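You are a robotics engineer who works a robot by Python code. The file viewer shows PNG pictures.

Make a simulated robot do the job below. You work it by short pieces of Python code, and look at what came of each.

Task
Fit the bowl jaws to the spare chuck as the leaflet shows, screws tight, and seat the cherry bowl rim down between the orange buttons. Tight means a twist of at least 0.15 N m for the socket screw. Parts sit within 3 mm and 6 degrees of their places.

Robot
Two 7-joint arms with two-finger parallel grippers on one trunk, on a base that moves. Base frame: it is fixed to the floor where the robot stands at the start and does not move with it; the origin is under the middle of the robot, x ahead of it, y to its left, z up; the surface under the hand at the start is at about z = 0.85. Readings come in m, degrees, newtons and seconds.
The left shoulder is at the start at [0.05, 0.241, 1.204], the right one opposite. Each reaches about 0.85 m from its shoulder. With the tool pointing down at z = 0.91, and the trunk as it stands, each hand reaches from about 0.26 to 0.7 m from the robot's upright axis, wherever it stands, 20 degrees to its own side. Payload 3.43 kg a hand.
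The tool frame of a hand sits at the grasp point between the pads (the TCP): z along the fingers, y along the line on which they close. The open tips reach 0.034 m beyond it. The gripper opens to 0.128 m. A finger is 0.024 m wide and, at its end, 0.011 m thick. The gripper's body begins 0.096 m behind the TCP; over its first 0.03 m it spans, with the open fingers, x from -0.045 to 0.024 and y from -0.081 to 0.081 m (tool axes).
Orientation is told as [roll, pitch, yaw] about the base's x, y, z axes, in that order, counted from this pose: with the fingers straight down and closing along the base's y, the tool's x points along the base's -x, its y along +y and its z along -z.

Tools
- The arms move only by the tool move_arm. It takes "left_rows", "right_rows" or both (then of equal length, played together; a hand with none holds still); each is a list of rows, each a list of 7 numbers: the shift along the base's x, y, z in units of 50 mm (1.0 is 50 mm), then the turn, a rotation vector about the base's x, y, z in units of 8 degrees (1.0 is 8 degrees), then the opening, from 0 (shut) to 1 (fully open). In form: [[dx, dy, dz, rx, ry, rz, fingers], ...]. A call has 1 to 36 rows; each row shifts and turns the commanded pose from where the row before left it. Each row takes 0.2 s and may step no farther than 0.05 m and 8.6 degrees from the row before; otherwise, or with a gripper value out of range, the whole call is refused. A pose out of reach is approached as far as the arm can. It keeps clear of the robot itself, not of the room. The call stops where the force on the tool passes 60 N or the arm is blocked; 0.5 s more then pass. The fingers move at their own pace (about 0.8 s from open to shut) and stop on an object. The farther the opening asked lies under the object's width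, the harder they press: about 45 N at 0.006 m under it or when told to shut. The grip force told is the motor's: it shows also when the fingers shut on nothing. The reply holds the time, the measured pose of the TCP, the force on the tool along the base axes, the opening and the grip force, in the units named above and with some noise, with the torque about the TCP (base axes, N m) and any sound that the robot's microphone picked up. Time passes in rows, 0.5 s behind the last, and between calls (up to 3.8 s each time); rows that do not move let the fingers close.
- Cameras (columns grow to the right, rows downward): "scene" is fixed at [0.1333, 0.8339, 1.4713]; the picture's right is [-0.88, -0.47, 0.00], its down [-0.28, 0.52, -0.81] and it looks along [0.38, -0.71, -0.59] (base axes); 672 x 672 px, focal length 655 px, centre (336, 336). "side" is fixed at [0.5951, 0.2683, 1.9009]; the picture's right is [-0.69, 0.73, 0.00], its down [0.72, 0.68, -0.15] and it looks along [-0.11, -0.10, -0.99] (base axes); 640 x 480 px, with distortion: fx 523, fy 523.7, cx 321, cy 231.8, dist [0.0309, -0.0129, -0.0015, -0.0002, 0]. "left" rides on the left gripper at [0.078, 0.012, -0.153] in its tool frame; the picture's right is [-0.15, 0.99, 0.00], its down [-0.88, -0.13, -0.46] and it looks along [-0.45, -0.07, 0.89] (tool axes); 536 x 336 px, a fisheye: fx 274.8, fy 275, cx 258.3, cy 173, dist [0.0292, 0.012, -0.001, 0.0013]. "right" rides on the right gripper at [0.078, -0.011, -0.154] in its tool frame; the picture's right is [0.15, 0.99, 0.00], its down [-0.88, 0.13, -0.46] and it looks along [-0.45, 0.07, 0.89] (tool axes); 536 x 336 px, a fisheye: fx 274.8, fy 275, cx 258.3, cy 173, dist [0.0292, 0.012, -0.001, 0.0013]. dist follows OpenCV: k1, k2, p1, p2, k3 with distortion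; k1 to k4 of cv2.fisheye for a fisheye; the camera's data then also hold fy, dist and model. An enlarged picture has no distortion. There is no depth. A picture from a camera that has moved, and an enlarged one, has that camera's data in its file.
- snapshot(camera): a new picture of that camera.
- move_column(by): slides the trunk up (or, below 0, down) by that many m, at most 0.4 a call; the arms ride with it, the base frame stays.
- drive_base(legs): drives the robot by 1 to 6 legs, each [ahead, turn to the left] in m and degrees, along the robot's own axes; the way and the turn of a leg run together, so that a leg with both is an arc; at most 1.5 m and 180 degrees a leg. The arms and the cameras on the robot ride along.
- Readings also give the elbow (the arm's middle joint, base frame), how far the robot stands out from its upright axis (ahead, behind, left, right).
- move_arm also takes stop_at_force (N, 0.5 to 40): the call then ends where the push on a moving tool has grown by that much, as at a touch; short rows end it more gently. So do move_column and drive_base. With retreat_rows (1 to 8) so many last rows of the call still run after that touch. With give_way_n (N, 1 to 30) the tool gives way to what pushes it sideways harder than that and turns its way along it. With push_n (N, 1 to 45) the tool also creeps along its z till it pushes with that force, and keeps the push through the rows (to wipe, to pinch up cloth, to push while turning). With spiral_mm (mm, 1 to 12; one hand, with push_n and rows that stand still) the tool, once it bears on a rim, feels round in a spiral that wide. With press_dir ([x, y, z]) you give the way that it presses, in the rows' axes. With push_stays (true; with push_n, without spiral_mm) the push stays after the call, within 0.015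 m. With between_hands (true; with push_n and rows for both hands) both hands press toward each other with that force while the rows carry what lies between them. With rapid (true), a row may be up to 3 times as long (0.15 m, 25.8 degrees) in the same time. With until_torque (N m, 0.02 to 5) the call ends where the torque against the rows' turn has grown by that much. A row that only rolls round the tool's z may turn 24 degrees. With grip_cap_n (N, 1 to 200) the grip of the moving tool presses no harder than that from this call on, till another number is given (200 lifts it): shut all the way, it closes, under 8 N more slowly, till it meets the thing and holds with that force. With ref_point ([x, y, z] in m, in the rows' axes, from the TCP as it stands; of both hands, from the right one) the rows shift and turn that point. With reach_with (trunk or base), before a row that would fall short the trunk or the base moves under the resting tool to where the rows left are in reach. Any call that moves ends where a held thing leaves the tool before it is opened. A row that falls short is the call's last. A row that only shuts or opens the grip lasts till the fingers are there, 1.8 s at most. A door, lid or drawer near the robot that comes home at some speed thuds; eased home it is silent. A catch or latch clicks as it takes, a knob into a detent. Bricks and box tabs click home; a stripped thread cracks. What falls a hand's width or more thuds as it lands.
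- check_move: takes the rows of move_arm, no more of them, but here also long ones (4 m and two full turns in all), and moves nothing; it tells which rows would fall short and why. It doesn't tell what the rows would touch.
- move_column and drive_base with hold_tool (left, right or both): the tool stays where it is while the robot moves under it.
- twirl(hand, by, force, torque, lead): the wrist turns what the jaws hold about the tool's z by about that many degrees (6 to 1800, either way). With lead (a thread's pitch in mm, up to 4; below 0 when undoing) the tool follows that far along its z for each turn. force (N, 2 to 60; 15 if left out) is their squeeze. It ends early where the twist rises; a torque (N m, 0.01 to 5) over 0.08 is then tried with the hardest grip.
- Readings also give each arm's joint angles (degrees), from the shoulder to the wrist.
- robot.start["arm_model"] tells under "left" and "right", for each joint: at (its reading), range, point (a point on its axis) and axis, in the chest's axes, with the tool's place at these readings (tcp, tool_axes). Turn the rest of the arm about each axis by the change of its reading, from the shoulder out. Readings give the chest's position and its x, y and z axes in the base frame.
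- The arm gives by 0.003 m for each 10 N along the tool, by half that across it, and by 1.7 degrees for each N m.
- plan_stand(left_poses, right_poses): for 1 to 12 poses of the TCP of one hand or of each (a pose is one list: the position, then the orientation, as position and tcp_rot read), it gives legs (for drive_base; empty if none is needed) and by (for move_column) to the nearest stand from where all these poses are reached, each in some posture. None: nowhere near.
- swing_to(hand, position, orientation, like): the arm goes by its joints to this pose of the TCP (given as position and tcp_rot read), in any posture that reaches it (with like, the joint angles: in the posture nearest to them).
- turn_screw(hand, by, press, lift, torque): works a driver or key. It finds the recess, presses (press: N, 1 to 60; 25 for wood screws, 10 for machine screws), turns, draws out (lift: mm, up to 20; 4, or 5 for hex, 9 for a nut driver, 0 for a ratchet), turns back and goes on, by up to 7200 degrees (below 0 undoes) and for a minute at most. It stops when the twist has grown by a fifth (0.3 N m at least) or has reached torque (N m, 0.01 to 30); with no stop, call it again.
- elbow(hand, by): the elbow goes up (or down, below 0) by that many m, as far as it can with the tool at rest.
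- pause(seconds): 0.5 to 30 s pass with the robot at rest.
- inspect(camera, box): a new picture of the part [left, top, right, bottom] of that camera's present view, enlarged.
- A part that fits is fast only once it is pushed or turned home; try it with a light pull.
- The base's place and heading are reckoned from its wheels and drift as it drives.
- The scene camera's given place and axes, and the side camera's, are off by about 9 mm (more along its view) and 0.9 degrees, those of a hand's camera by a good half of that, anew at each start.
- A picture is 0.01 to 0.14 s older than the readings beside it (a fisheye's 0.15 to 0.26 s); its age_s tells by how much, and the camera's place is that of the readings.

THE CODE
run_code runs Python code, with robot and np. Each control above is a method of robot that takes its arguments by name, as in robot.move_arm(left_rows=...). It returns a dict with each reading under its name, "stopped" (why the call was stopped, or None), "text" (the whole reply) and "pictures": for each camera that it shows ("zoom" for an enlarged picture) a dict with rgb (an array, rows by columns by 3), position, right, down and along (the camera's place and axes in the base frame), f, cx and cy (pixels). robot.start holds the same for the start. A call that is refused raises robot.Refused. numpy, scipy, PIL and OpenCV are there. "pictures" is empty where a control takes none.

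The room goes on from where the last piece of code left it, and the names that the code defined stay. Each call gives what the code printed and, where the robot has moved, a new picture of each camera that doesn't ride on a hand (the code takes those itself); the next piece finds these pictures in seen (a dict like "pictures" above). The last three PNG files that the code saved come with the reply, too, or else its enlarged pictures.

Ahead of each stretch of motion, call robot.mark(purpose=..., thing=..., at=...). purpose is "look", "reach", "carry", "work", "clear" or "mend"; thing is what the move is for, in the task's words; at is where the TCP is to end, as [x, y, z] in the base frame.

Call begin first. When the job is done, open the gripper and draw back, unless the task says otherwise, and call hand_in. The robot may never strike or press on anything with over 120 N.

Request:
begin()

```text
The code runs in /workdir/runs/start0.
t: 0.0
left_position: [0.3349, 0.3422, 1.1235]
left_tcp_rot: [0.0, 0.0, 0.0]
left_ft_force: [-0.6, 0.8, 1.0]
left_torque: [-0.03, 0.0, 0.03]
left_finger_gap: 0.128
left_grasp_force: 0.1
left_joint angles: [-5.1, 120.0, 21.4, 119.9, 123.2, -87.3, 36.2]
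left_elbow: [0.0809, 0.5068, 1.3628]
right_position: [0.3022, -0.0341, 1.1281]
right_tcp_rot: [0.1, 0.1, 0.1]
right_ft_force: [0.0, 0.1, 0.2]
right_torque: [0.04, -0.03, 0.01]
right_finger_gap: 0.128
right_grasp_force: 0.0
right_joint angles: [98.4, 16.3, -66.1, 114.4, -70.8, 110.0, -76.8]
right_elbow: [0.3494, -0.3117, 1.2562]
trunk travel left (down, up): [-0.375, 0.026]
robot x, y, heading: [0.0021, 0.0003, 0.2]
stands out: [0.41, 0.28, 0.58, 0.372]
chest position: [0.0008, -0.0001, 1.2033]
chest axes: [[1.0, 0.0, 0.0], [0.0, 1.0, 0.0], [0.0, 0.0, 1.0]]
at 0 s; pictures: scene, side
```

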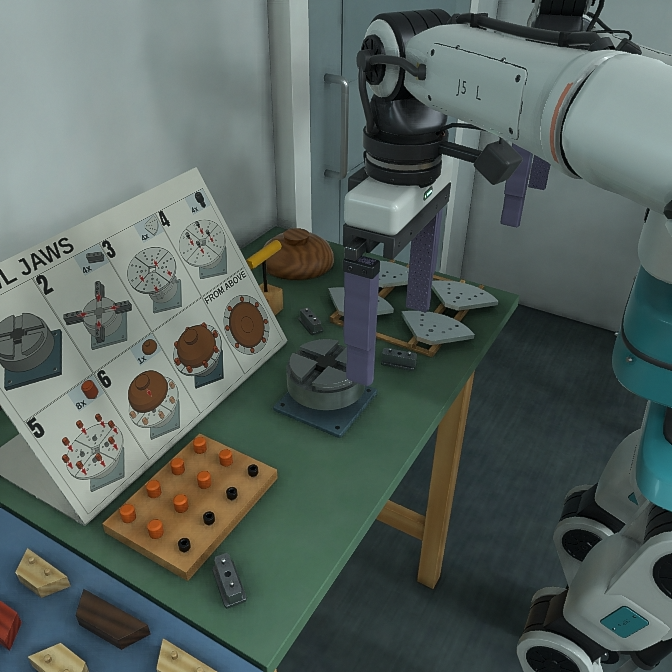

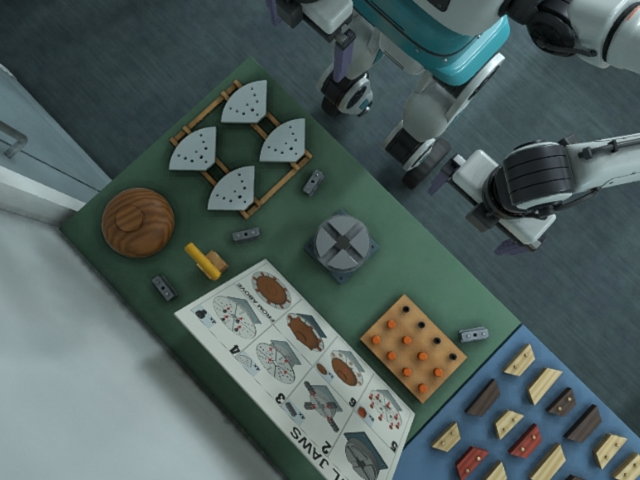

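```python
import json
from PIL import Image
print(robot.start.keys())
for k,v in robot.start.items():
    if k!='pictures': print(k, v)
for c,p in robot.start['pictures'].items():
    print(c,{k:(v if k!='rgb' else v.shape) for k,v in p.items()})
r=robot.inspect(camera='scene',box=[0,160,300,460])
Image.fromarray(r['pictures']['zoom']['rgb']).save('a.png')
print({k:(v if k!='rgb' else v.shape) for k,v in r['pictures']['zoom'].items()})
r=robot.inspect(camera='side',box=[170,250,420,480])
Image.fromarray(r['pictures']['zoom']['rgb']).save('b.png')
```

```text
dict_keys(['stopped', 'text', 't', 'left_position', 'left_tcp_rot', 'left_ft_force', 'left_torque', 'left_finger_gap', 'left_grasp_force', 'left_joint angles', 'left_elbow', 'right_position', 'right_tcp_rot', 'right_ft_force', 'right_torque', 'right_finger_gap', 'right_grasp_force', 'right_joint angles', 'right_elbow', 'trunk travel left (down, up)', 'robot x, y, heading', 'stands out', 'chest position', 'chest axes', 'pictures', 'arm_model'])
stopped None
text t: 0.0
left_position: [0.3349, 0.3422, 1.1235]
left_tcp_rot: [0.0, 0.0, 0.0]
left_ft_force: [-0.6, 0.8, 1.0]
left_torque: [-0.03, 0.0, 0.03]
left_finger_gap: 0.128
left_grasp_force: 0.1
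left_joint angles: [-5.1, 120.0, 21.4, 119.9, 123.2, -87.3, 36.2]
left_elbow: [0.0809, 0.5068, 1.3628]
right_position: [0.3022, -0.0341, 1.1281]
right_tcp_rot: [0.1, 0.1, 0.1]
right_ft_force: [0.0, 0.1, 0.2]
right_torque: [0.04, -0.03, 0.01]
right_finger_gap: 0.128
right_grasp_force: 0.0
right_joint angles: [98.4, 16.3, -66.1, 114.4, -70.8, 110.0, -76.8]
right_elbow: [0.3494, -0.3117, 1.2562]
trunk travel left (down, up): [-0.375, 0.026]
robot x, y, heading: [0.0021, 0.0003, 0.2]
stands out: [0.41, 0.28, 0.58, 0.372]
chest position: [0.0008, -0.0001, 1.2033]
chest axes: [[1.0, 0.0, 0.0], [0.0, 1.0, 0.0], [0.0, 0.0, 1.0]]
t 0.0
left_position [0.3349, 0.3422, 1.1235]
left_tcp_rot [0.0, 0.0, 0.0]
left_ft_force [-0.6, 0.8, 1.0]
left_torque [-0.03, 0.0, 0.03]
left_finger_gap 0.128
left_grasp_force 0.1
left_joint angles [-5.1, 120.0, 21.4, 119.9, 123.2, -87.3, 36.2]
left_elbow [0.0809, 0.5068, 1.3628]
right_position [0.3022, -0.0341, 1.1281]
right_tcp_rot [0.1, 0.1, 0.1]
right_ft_force [0.0, 0.1, 0.2]
right_torque [0.04, -0.03, 0.01]
right_finger_gap 0.128
right_grasp_force 0.0
right_joint angles [98.4, 16.3, -66.1, 114.4, -70.8, 110.0, -76.8]
right_elbow [0.3494, -0.3117, 1.2562]
trunk travel left (down, up) [-0.375, 0.026]
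robot x, y, heading [0.0021, 0.0003, 0.2]
stands out [0.41, 0.28, 0.58, 0.372]
chest position [0.0008, -0.0001, 1.2033]
chest axes [[1.0, 0.0, 0.0], [0.0, 1.0, 0.0], [0.0, 0.0, 1.0]]
arm_model {'left': {'at': [-5.12, 119.99, 21.43, 119.9, 123.23, -87.29, 36.21], 'range': [[-66.0, 170.0], [-23.0, 147.0], [-147.0, 147.0], [2.0, 144.0], [-164.0, 164.0], [-115.0, 115.0], [-172.0, 172.0]], 'point': [[0.05, 0.1767, 0.0], [0.05, 0.2411, 0.0], [0.0542, 0.3217, 0.0463], [0.0829, 0.506, 0.159], [0.1706, 0.4625, 0.1654], [0.335, 0.3421, 0.1558], [0.335, 0.3421, 0.1008]], 'axis': [[0.0, -1.0, 0.0], [0.996, 0.0, -0.0893], [-0.0446, -0.8661, -0.4979], [0.2919, 0.4654, -0.8356], [-0.806, 0.5901, 0.047], [-0.5907, -0.8069, 0.0], [-0.0002, 0.0001, 1.0]], 'slides': [False, False, False, False, False, False, False], 'tcp': [0.3351, 0.3421, -0.0802], 'tool_axes': [[-1.0, -0.0001, -0.0002], [-0.0001, 1.0, -0.0001], [0.0002, -0.0001, -1.0]]}, 'right': {'at': [98.37, 16.32, -66.07, 114.35, -70.84, 110.0, -76.83], 'range': [[-66.0, 170.0], [-23.0, 147.0], [-147.0, 147.0], [2.0, 144.0], [-164.0, 164.0], [-115.0, 115.0], [-172.0, 172.0]], 'point': [[0.05, -0.1768, 0.0], [0.05, -0.2412, 0.0], [0.1383, -0.2673, 0.013], [0.3482, -0.3107, 0.0521], [0.3466, -0.2207, 0.0911], [0.303, -0.0341, 0.1608], [0.303, -0.0341, 0.1058]], 'axis': [[0.0, -1.0, 0.0], [0.1456, 0.0, -0.9893], [0.9495, -0.2809, 0.1397], [-0.2458, -0.3892, 0.8877], [-0.2139, 0.915, 0.342], [-0.9737, -0.2277, 0.0003], [-0.0003, -0.0002, -1.0]], 'slides': [False, False, False, False, False, False, False], 'tcp': [0.3029, -0.0341, -0.0752], 'tool_axes': [[-1.0, 0.0002, 0.0003], [0.0002, 1.0, -0.0002], [-0.0003, -0.0002, -1.0]]}}
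scene {'position': array([0.1333, 0.8339, 1.4713]), 'right': array([-0.8823, -0.4707,  0.    ]), 'down': array([-0.2783,  0.5216, -0.8065]), 'along': array([ 0.3796, -0.7116, -0.5912]), 'f': 654.9, 'cx': 336.0, 'cy': 336.0, 'age_s': 0.107, 'rgb': (672, 672, 3)}
right {'position': array([ 0.2254, -0.0459,  1.2824]), 'right': array([-0.1475,  0.9891,  0.0012]), 'down': array([0.88  , 0.1307, 0.4567]), 'along': array([ 0.4515,  0.0684, -0.8897]), 'f': 274.8, 'cx': 258.3, 'cy': 173.0, 'fy': 275.0, 'dist': array([ 0.0292,  0.012 , -0.001 ,  0.0013]), 'model': 'fisheye', 'age_s': 0.248, 'rgb': (336, 536, 3)}
left {'position': array([0.2584, 0.3528, 1.276 ]), 'right': array([ 1.458e-01,  9.893e-01, -3.000e-04]), 'down': array([ 0.8805, -0.1297,  0.456 ]), 'along': array([ 0.4511, -0.0667, -0.89  ]), 'f': 274.8, 'cx': 258.3, 'cy': 173.0, 'fy': 275.0, 'dist': array([ 0.0292,  0.012 , -0.001 ,  0.0013]), 'model': 'fisheye', 'age_s': 0.191, 'rgb': (336, 536, 3)}
side {'position': array([0.5951, 0.2683, 1.9009]), 'right': array([-0.6864,  0.7273,  0.    ]), 'down': array([ 0.7196,  0.6791, -0.1453]), 'along': array([-0.1057, -0.0997, -0.9894]), 'f': 523.0, 'cx': 321.0, 'cy': 231.8, 'fy': 523.7, 'dist': array([ 0.0309, -0.0129, -0.0015, -0.0002,  0.    ]), 'model': 'radial', 'age_s': 0.095, 'rgb': (480, 640, 3)}
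{'position': array([0.1333, 0.8339, 1.4713]), 'right': array([-0.8823, -0.4707,  0.    ]), 'down': array([-0.2783,  0.5216, -0.8065]), 'along': array([ 0.3796, -0.7116, -0.5912]), 'f': 1466.9, 'cx': 752.6, 'cy': 394.2, 'age_s': 0.107, 'rgb': (672, 672, 3)}
at 0 s; pictures: a.png, b.png
```

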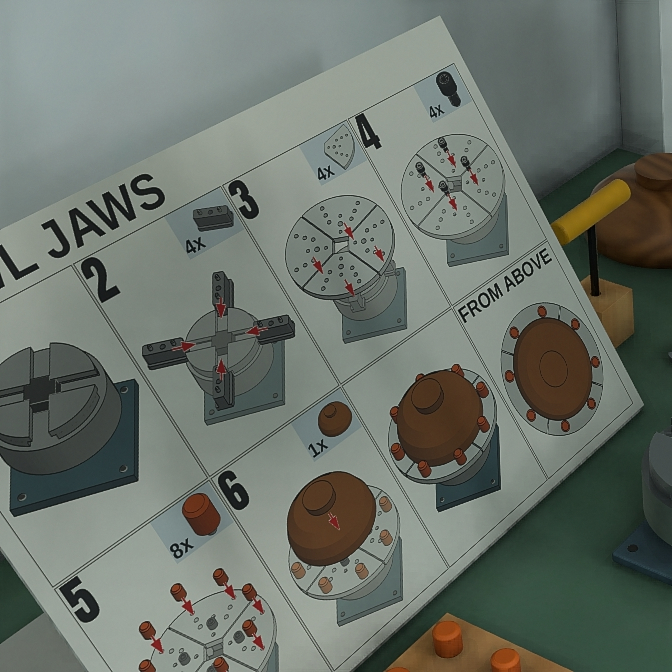

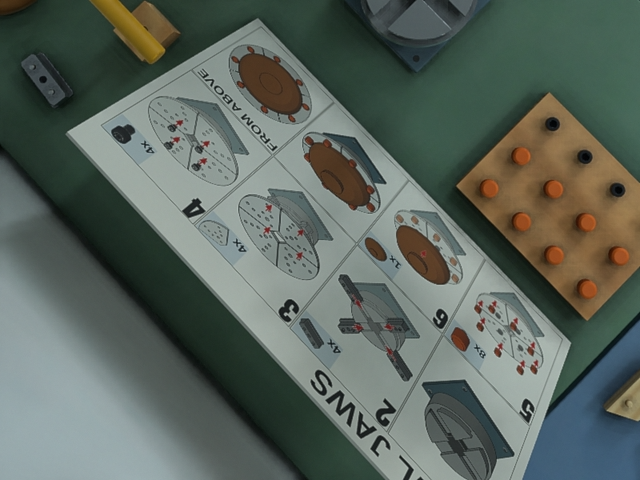

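```python
def zoom(cam,box,name=None):
    r=robot.inspect(camera=cam,box=[int(b) for b in box])
    p=r['pictures']['zoom']
    if name: Image.fromarray(p['rgb']).save(name)
    return p
zoom('scene',[50,240,150,350],'a.png')
zoom('scene',[115,205,195,320],'b.png')
zoom('scene',[160,185,245,285],'c.png')
```

```text
at 0 s; pictures: a.png, b.png, c.png
```

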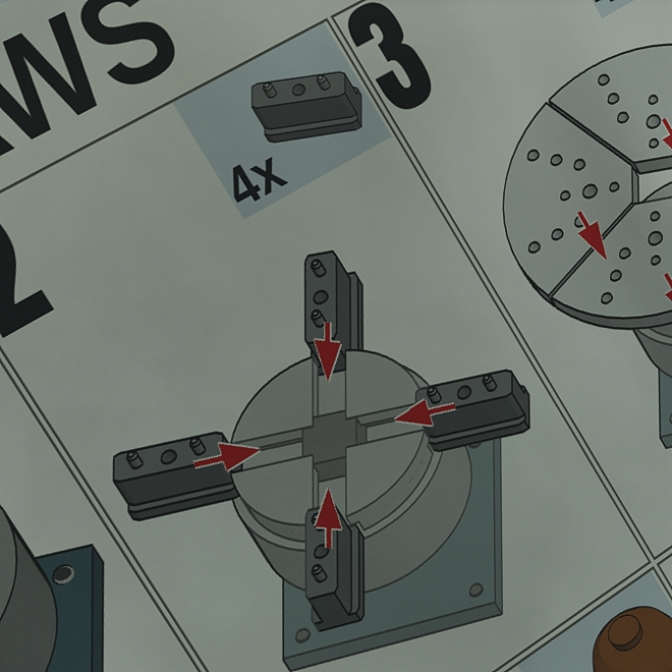

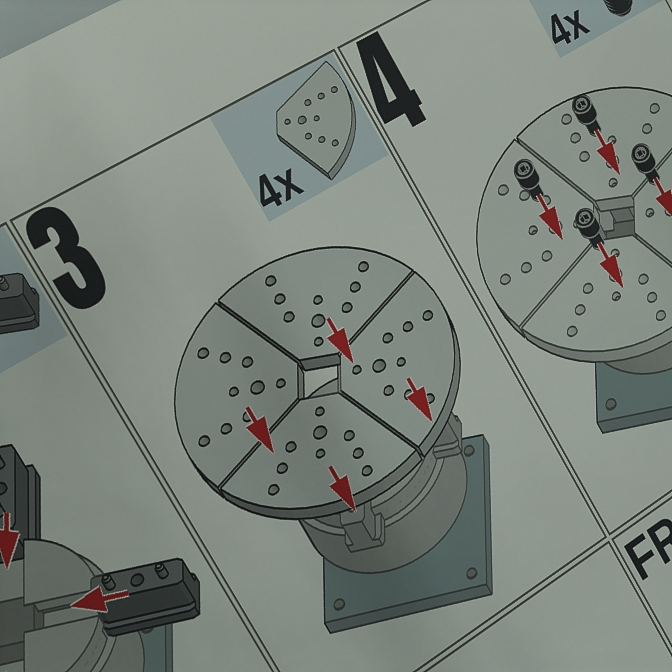

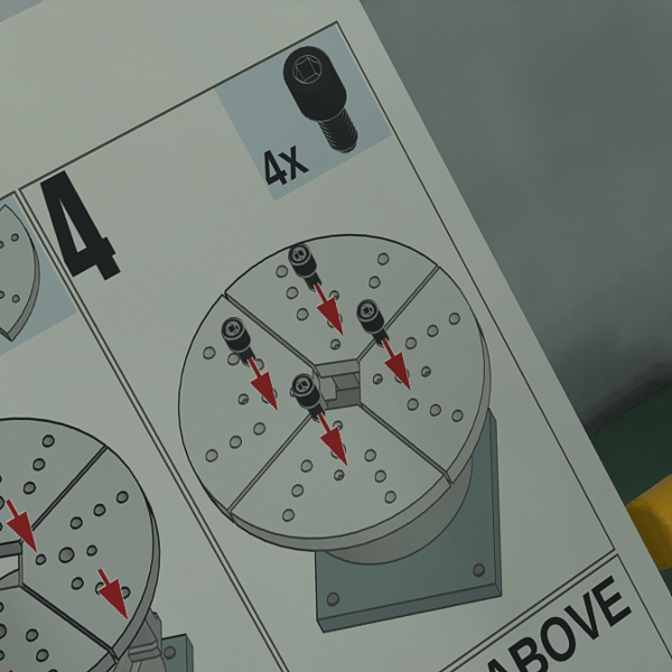

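```python
zoom('scene',[25,375,145,495],'a.png')
zoom('scene',[95,330,205,440],'b.png')
zoom('scene',[170,270,285,385],'c.png')
```

```text
at 0 s; pictures: a.png, b.png, c.png
```

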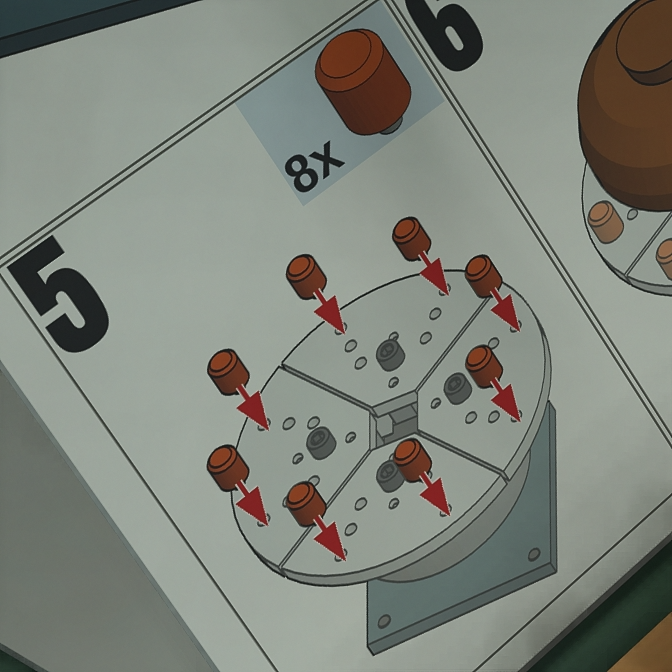

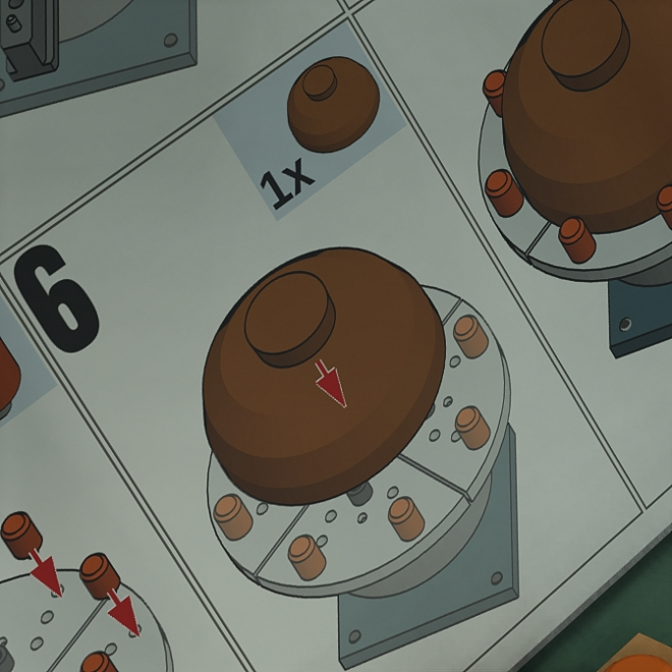

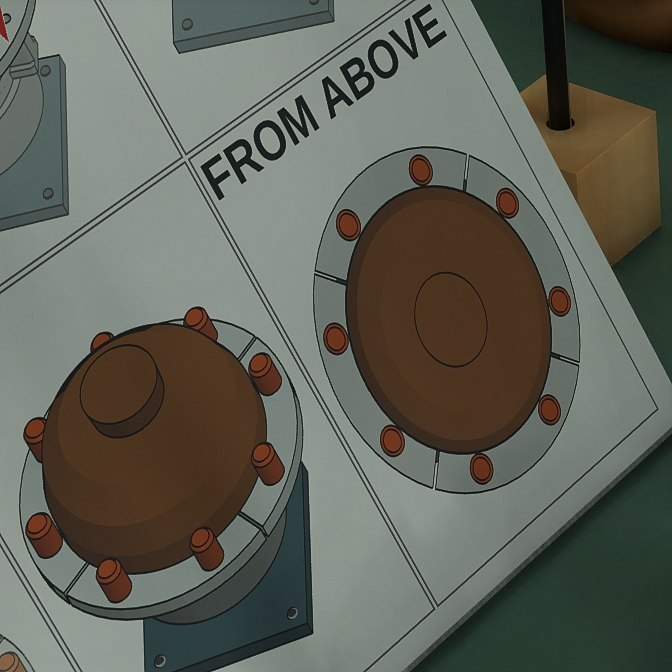

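```python
zoom('scene',[265,325,395,445],'a.png')
zoom('side',[295,200,395,290],'b.png')
zoom('scene',[0,295,90,400],'c.png')
```

```text
at 0 s; pictures: a.png, b.png, c.png
```

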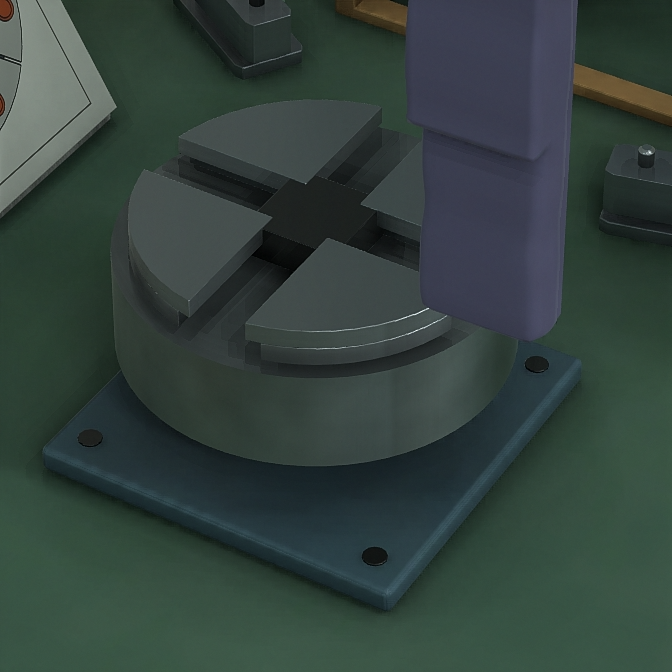

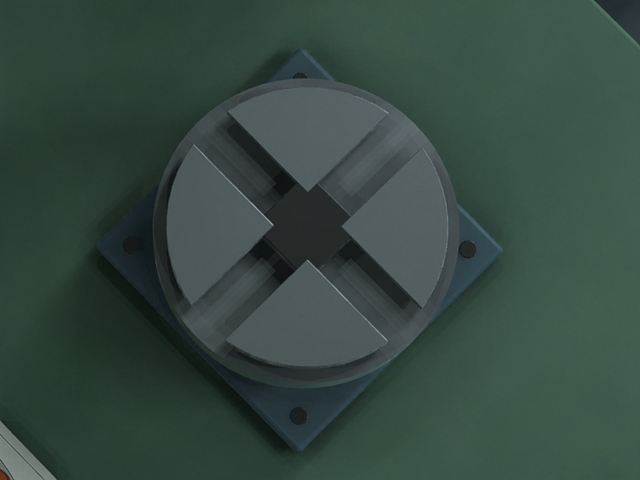

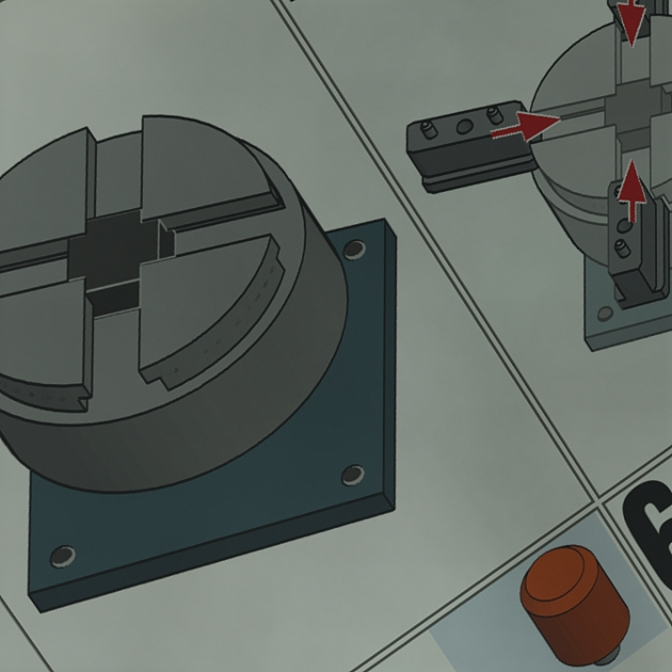

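```python
zoom('side',[155,70,335,250],'a.png')
Image.fromarray(robot.snapshot(camera='left')['pictures']['left']['rgb']).save('b.png')
Image.fromarray(robot.snapshot(camera='right')['pictures']['right']['rgb']).save('c.png')
```

```text
at 0 s; pictures: a.png, b.png, c.png
```

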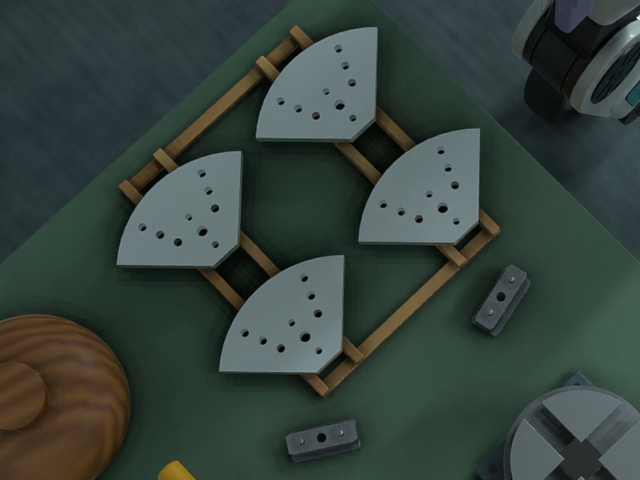

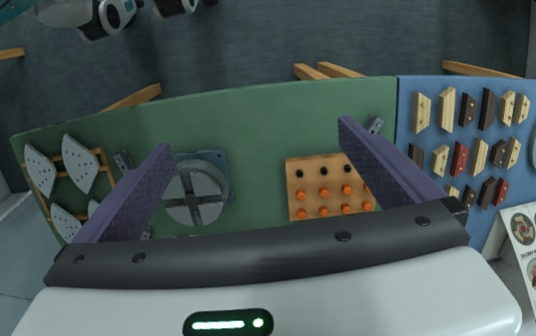

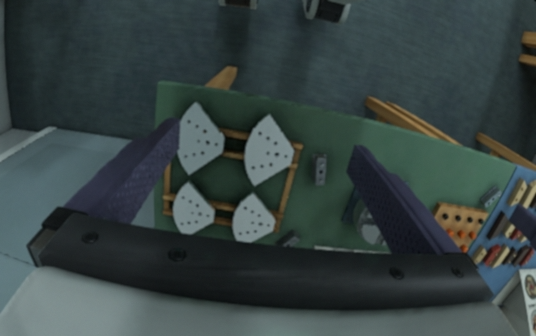

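```python
zoom('scene',[195,540,270,615],'a.png')
zoom('scene',[225,215,345,335],'b.png')
zoom('scene',[95,420,285,590],'c.png')
```

```text
at 0 s; pictures: a.png, b.png, c.png
```

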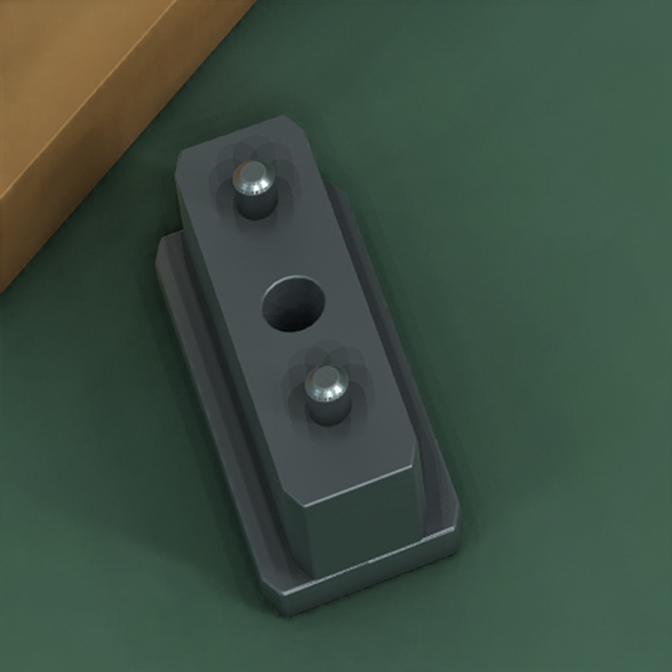

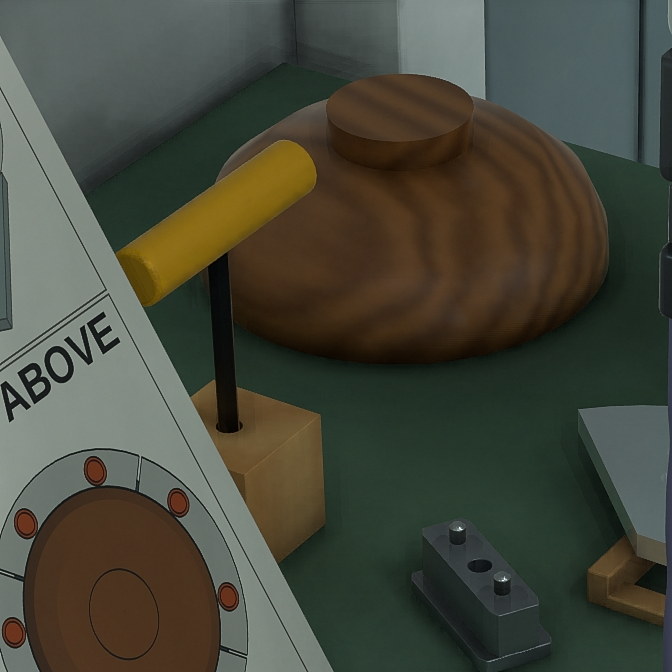

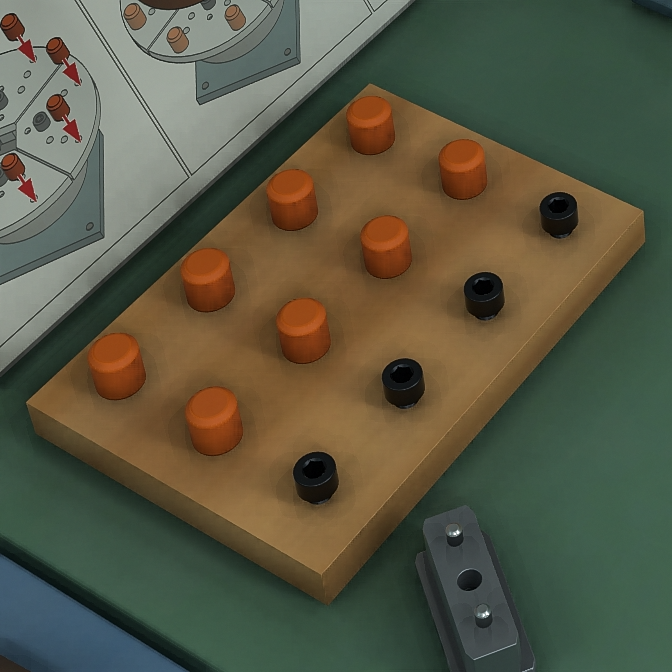

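```python
zoom('scene',[370,255,510,385],'a.png')
zoom('side',[95,180,265,310],'b.png')
zoom('side',[350,285,500,410],'c.png')
```

```text
at 0 s; pictures: a.png, b.png, c.png
```

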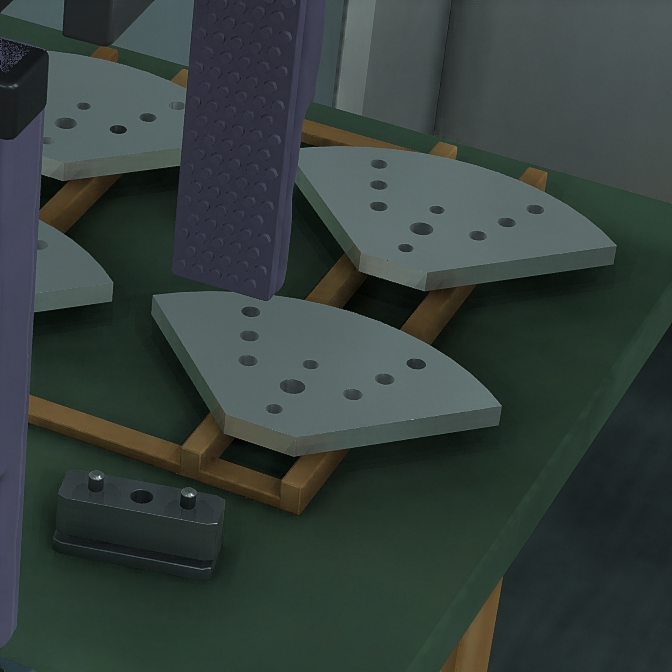

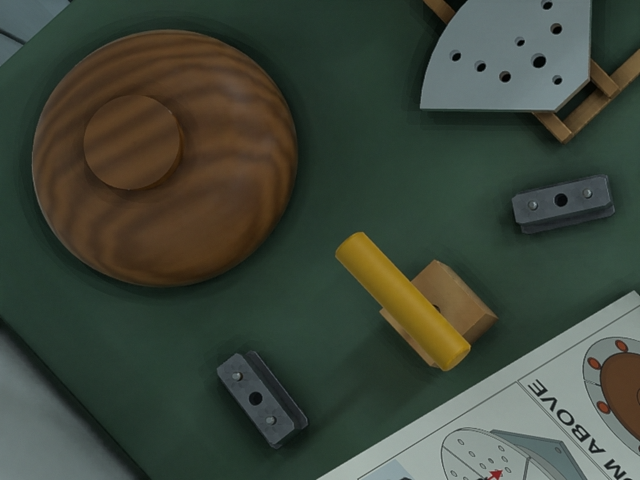

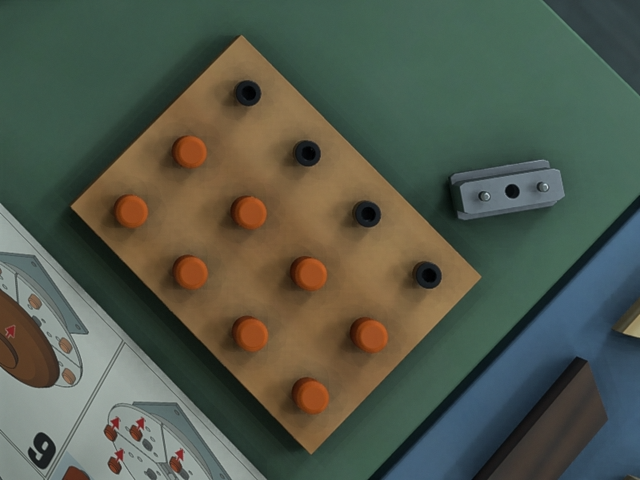

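```python
import cv2, pickle, time
from scipy.spatial.transform import Rotation as Rot
from scipy.optimize import least_squares
np.set_printoptions(precision=4,suppress=True,linewidth=160)
def camR(p):
    M=np.array([p['right'],p['down'],p['along']],float).T
    U,S,Vt=np.linalg.svd(M); return U@Vt
def pix2n(p,uv):
    uv=np.atleast_2d(np.array(uv,float))
    fy=p.get('fy',p['f'])
    K=np.array([[p['f'],0,p['cx']],[0,fy,p['cy']],[0,0,1.]])
    m=p.get('model')
    if m=='fisheye': n=cv2.fisheye.undistortPoints(uv[:,None,:],K,np.array(p['dist'],float))[:,0]
    elif m=='radial': n=cv2.undistortPoints(uv[:,None,:],K,np.array(p['dist'],float))[:,0]
    else: n=(uv-[p['cx'],p['cy']])/[p['f'],fy]
    return n
def ray(p,uv):
    n=pix2n(p,uv); d=np.c_[n,np.ones(len(n))]@camR(p).T
    return d/np.linalg.norm(d,axis=1)[:,None]
def onz(p,uv,z):
    d=ray(p,uv); o=np.array(p['position'])
    return o+d*((z-o[2])/d[:,2])[:,None]
S0=robot.start['pictures']
sd=S0['side']; sc=S0['scene']
for n,uv,z in [('chuck',(343,242),.90),('slideA',(473,334),.87),('slideB',(314,182),.87),('slideC',(246,235),.87),('slideD',(163,288),.87),('bowl',(130,217),.91),('key',(203,261),.97),
  ('p1',(257,109),.87),('p2',(295,147),.87),('p3',(205,157),.87),('p4',(243,196),.87),('screw1',(405,309),.88),('screw4',(453,357),.88),('btn',(376,340),.88),('btn8',(424,388),.88),
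  ('leafBL',(414,413),.85),('leafBR',(266,260),.85),('tabcorner',(255,57),.85),('tabcorner2',(59,227),.85),('tabcorner3',(521,324),.85)]:
    print(n,onz(sd,uv,z))
def tri(obs):
    A=np.zeros((3,3));b=np.zeros(3)
    for p,uv in obs:
        d=ray(p,uv)[0];P=np.eye(3)-np.outer(d,d);A+=P;b+=P@np.array(p['position'])
    x=np.linalg.solve(A,b)
    return x,[float(np.linalg.norm(np.cross(x-p['position'],ray(p,uv)[0]))) for p,uv in obs]
print('leaf top right',tri([(sd,(174,314)),(sc,(197,167))]))
print('leaf bot right',tri([(sd,(266,260)),(sc,(286,341))]))
print('leaf bot left',tri([(sd,(414,413)),(sc,(83,522))]))
print('chuck',tri([(sd,(343,242)),(sc,(326,366))]))
print('slideA',tri([(sd,(473,334)),(sc,(227.7,573.8))]))
print('key',tri([(sd,(203,261)),(sc,(264,252))]))
print('bowl',tri([(sd,(129,218)),(sc,(296.5,234))]))
```

```text
chuck [[0.4735 0.2119 0.9   ]]
slideA [[0.4285 0.5148 0.87  ]]
slideB [[0.4209 0.0845 0.87  ]]
slideC [[0.5921 0.0603 0.87  ]]
slideD [[0.7779 0.0159 0.87  ]]
bowl [[ 0.7196 -0.117   0.91  ]]
key [[0.6782 0.0577 0.97  ]]
p1 [[ 0.39   -0.1063  0.87  ]]
p2 [[0.3945 0.0062 0.87  ]]
p3 [[ 0.5352 -0.1119  0.87  ]]
p4 [[0.5398 0.0005 0.87  ]]
screw1 [[0.4842 0.3865 0.88  ]]
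screw4 [[0.4887 0.5129 0.88  ]]
btn [[0.5658 0.3854 0.88  ]]
btn8 [[0.5691 0.5108 0.88  ]]
leafBL [[0.6163 0.5347 0.85  ]]
leafBR [[0.6006 0.1212 0.85  ]]
tabcorner [[ 0.3066 -0.1968  0.85  ]]
tabcorner2 [[ 0.8391 -0.2288  0.85  ]]
tabcorner3 [[0.3458 0.5753 0.85  ]]
leaf top right (array([0.7522, 0.1119, 1.1004]), [0.0007767428858583226, 0.0007767428858583142])
leaf bot right (array([0.6026, 0.1211, 0.8388]), [0.002383584979455458, 0.0023835849794554926])
leaf bot left (array([0.6195, 0.5396, 0.8447]), [0.004560881754200923, 0.004560881754200951])
chuck (array([0.4763, 0.2138, 0.901 ]), [0.0031841091104854624, 0.0031841091104855275])
slideA (array([0.428 , 0.521 , 0.8526]), [0.0030588745126265172, 0.0030588745126265047])
key (array([0.6813, 0.0538, 0.9484]), [0.0015504324637740867, 0.0015504324637741062])
bowl (array([ 0.7269, -0.1236,  0.8893]), [0.002434050378724401, 0.002434050378724049])
at 0 s; pictures: none, as the robot has not moved
```

```python
PICS={}
def zoomk(key,cam,box,name=None):
    r=robot.inspect(camera=cam,box=[int(round(b)) for b in box])
    p=dict(r['pictures']['zoom']); p['cam']=cam
    p['rd']={k:v for k,v in r.items() if k not in('pictures','text')}
    PICS[key]=p
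    if name: Image.fromarray(p['rgb']).save(name)
    return p
p=zoomk('s_pl2','side',[235,108,335,183],'a.png')
print({k:(v if k!='rgb' else v.shape) for k,v in p.items()})
p=zoomk('r_pl','right',[165,95,335,250],'b.png')
print({k:(v if k!='rgb' else v.shape) for k,v in p.items() if k!='rd'})
p=zoomk('l_ch','left',[150,140,245,235],'c.png')
print({k:(v if k!='rgb' else v.shape) for k,v in p.items() if k!='rd'})
```

```text
{'position': array([0.5951, 0.2683, 1.9009]), 'right': array([-0.6864,  0.7273,  0.    ]), 'down': array([ 0.7196,  0.6791, -0.1453]), 'along': array([-0.1057, -0.0997, -0.9894]), 'f': 3351.2, 'cx': 550.0, 'cy': 790.8, 'age_s': 0.095, 'rgb': (480, 640, 3), 'cam': 'side', 'rd': {'stopped': None, '6.41 times; it has an f, cx and cy of its own': ''}}
{'position': array([ 0.2254, -0.0459,  1.2824]), 'right': array([-0.1475,  0.9891,  0.0012]), 'down': array([0.88  , 0.1307, 0.4567]), 'along': array([ 0.4515,  0.0684, -0.8897]), 'f': 819.1, 'cx': 295.6, 'cy': 269.4, 'age_s': 0.248, 'rgb': (536, 536, 3), 'cam': 'right'}
{'position': array([0.2584, 0.3528, 1.276 ]), 'right': array([ 0.1458,  0.9893, -0.0003]), 'down': array([ 0.8805, -0.1297,  0.456 ]), 'along': array([ 0.4511, -0.0667, -0.89  ]), 'f': 1440.6, 'cx': 605.8, 'cy': 185.6, 'age_s': 0.191, 'rgb': (536, 536, 3), 'cam': 'left'}
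at 0 s; pictures: a.png, b.png, c.png
```

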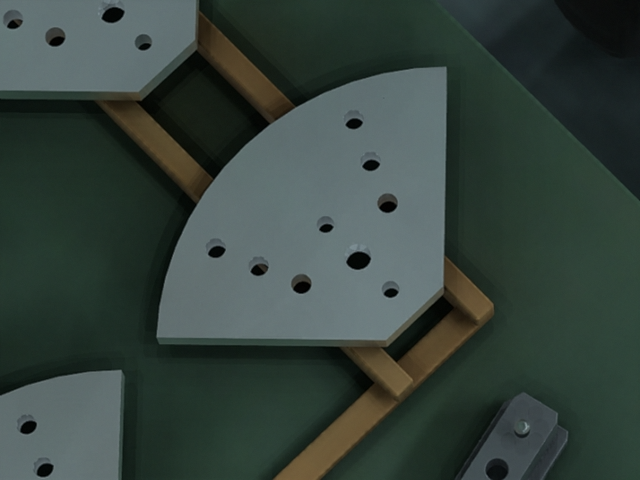

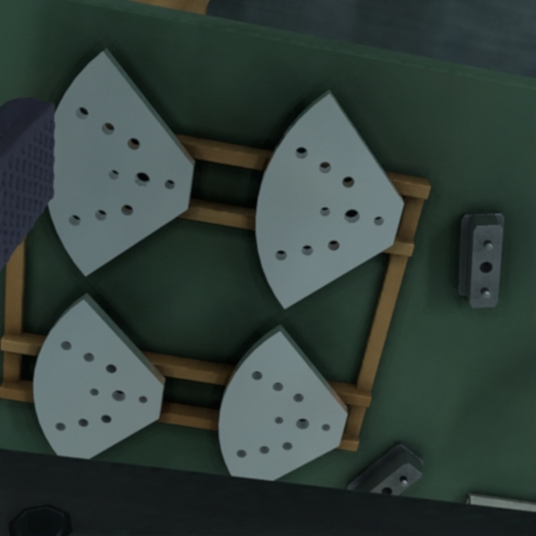

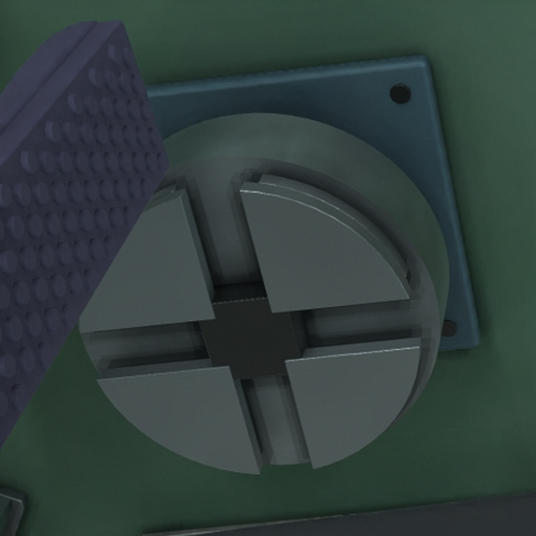

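```python
p=PICS['s_pl2']
pts=dict(c1=(447,67),c2=(157,338),f1=(444,287),f2=(387,341),pin_in=(391,289),scr=(358,258),pin_out=(326,224),b1=(354,119),b2=(371,161),b3=(387,203),b4=(216,248),b5=(259,266),b6=(301,284))
W={k:onz(p,v,0.862)[0] for k,v in pts.items()}
o=W['scr']; u=W['pin_out']-W['pin_in']; u/=np.linalg.norm(u); v=np.cross([0,0,1],u)
print(o,u)
for k in W: print(k, np.round([(W[k]-o)@u*1e3,(W[k]-o)@v*1e3],1))
print('arc',[(round((onz(p,q,0.862)[0]-o)@u*1e3,1),round((onz(p,q,0.862)[0]-o)@v*1e3,1)) for q in [(245,148),(213,179),(295,107)]])
p=zoomk('s_ch','side',[297,205,393,277],'a.png')
p=zoomk('c_sA','scene',[172,520,284,632],'b.png')
p=zoomk('s_sA','side',[425,298,521,370],'c.png')
```

```text
[0.4008 0.0002 0.862 ] [-0.0418 -0.9991  0.    ]
c1 [ 26.1 -64.9]
c2 [25.7 64.3]
f1 [-26.2 -13.1]
f2 [-26.3  12.4]
pin_in [-14.8  -0.5]
scr [0. 0.]
pin_out [15.3 -0.5]
b1 [ 34.4 -31.2]
b2 [ 20.4 -25.4]
b3 [  6.7 -19.3]
b4 [34.2 30.3]
b5 [20.2 24.6]
b6 [ 6.5 19. ]
arc [(np.float64(51.9), np.float64(0.7)), (np.float64(51.6), np.float64(15.2)), (np.float64(50.6), np.float64(-20.4))]
at 0 s; pictures: a.png, b.png, c.png
```

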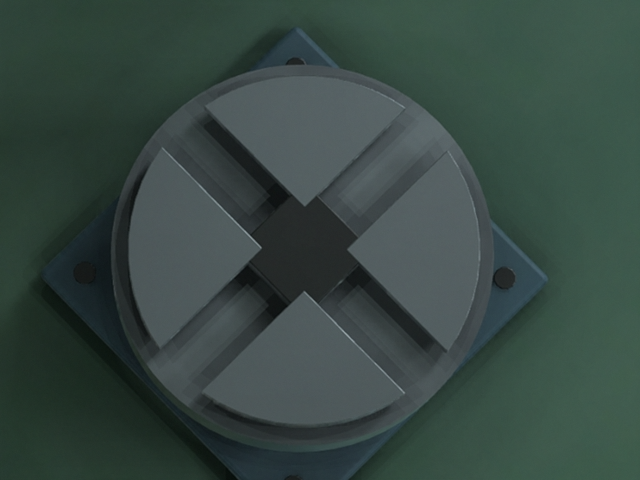

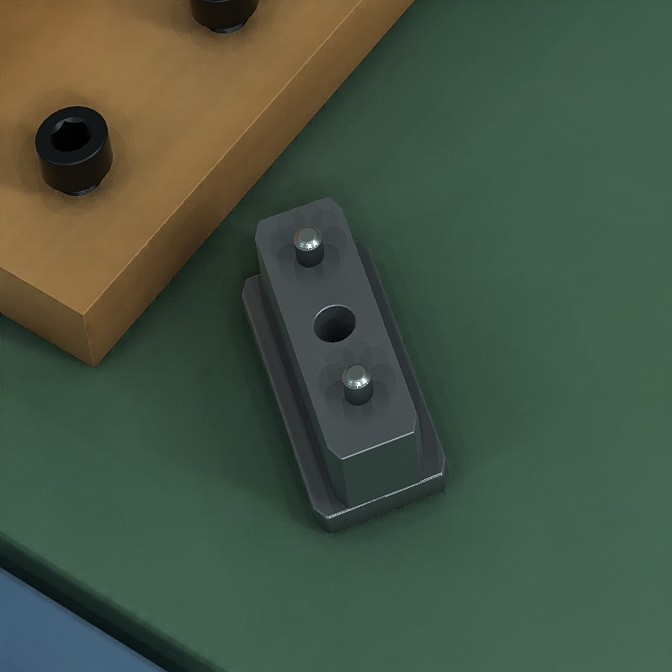

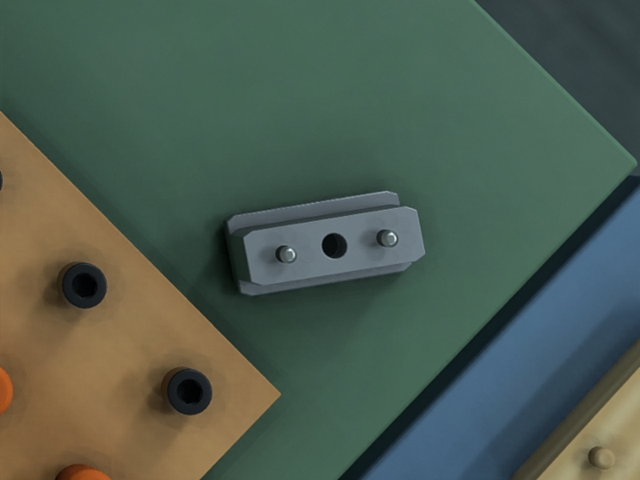

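```python
for i in range(4):
    r=robot.snapshot(camera='right'); p=r['pictures']['right']
    print(p['position'],p['right'],p['along'],[k for k in r.keys()])
print(r['text'])
try:
    print(robot.plan_stand(right_poses=[[0.785,0.012,0.89,0,0,-20],[0.727,-0.124,0.92,0,0,0],[0.39,-0.115,0.88,0,0,0],[0.56,0.21,0.93,0,0,0],[0.476,0.213,1.05,0,0,-90]],left_poses=[[0.428,0.52,0.88,0,0,0],[0.57,0.515,0.89,0,0,0],[0.40,0.213,0.93,0,0,0]])['text'])
except Exception as e: print(e)
for n,uv,z in [('wheelR',(345,95),.1),('wheelL',(420,165),.1),('trunk',(455,85),.75),('trunk',(400,50),.75)]: print(n,onz(sd,uv,z))
print(tri([(sd,(422,160)),(sc,(565,660))]))
```

```text
[ 0.2254 -0.0459  1.2824] [-0.1475  0.9891  0.0012] [ 0.4515  0.0684 -0.8897] ['stopped', 'text', 'taken', 'pictures']
[ 0.2254 -0.0459  1.2824] [-0.1475  0.9891  0.0012] [ 0.4515  0.0684 -0.8897] ['stopped', 'text', 'taken', 'pictures']
[ 0.2254 -0.0459  1.2824] [-0.1475  0.9891  0.0012] [ 0.4515  0.0684 -0.8897] ['stopped', 'text', 'taken', 'pictures']
[ 0.2254 -0.0459  1.2824] [-0.1475  0.9891  0.0012] [ 0.4515  0.0684 -0.8897] ['stopped', 'text', 'taken', 'pictures']
taken
legs: None
by: None
wheelR [[-0.0189 -0.192   0.1   ]]
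wheelL [[-0.0113  0.178   0.1   ]]
trunk [[0.0114 0.1427 0.75  ]]
trunk [[ 0.0348 -0.0071  0.75  ]]
(array([0.0715, 0.1838, 0.4199]), [0.01018164604227709, 0.010181646042277118])
at 0 s; pictures: scene, side
```

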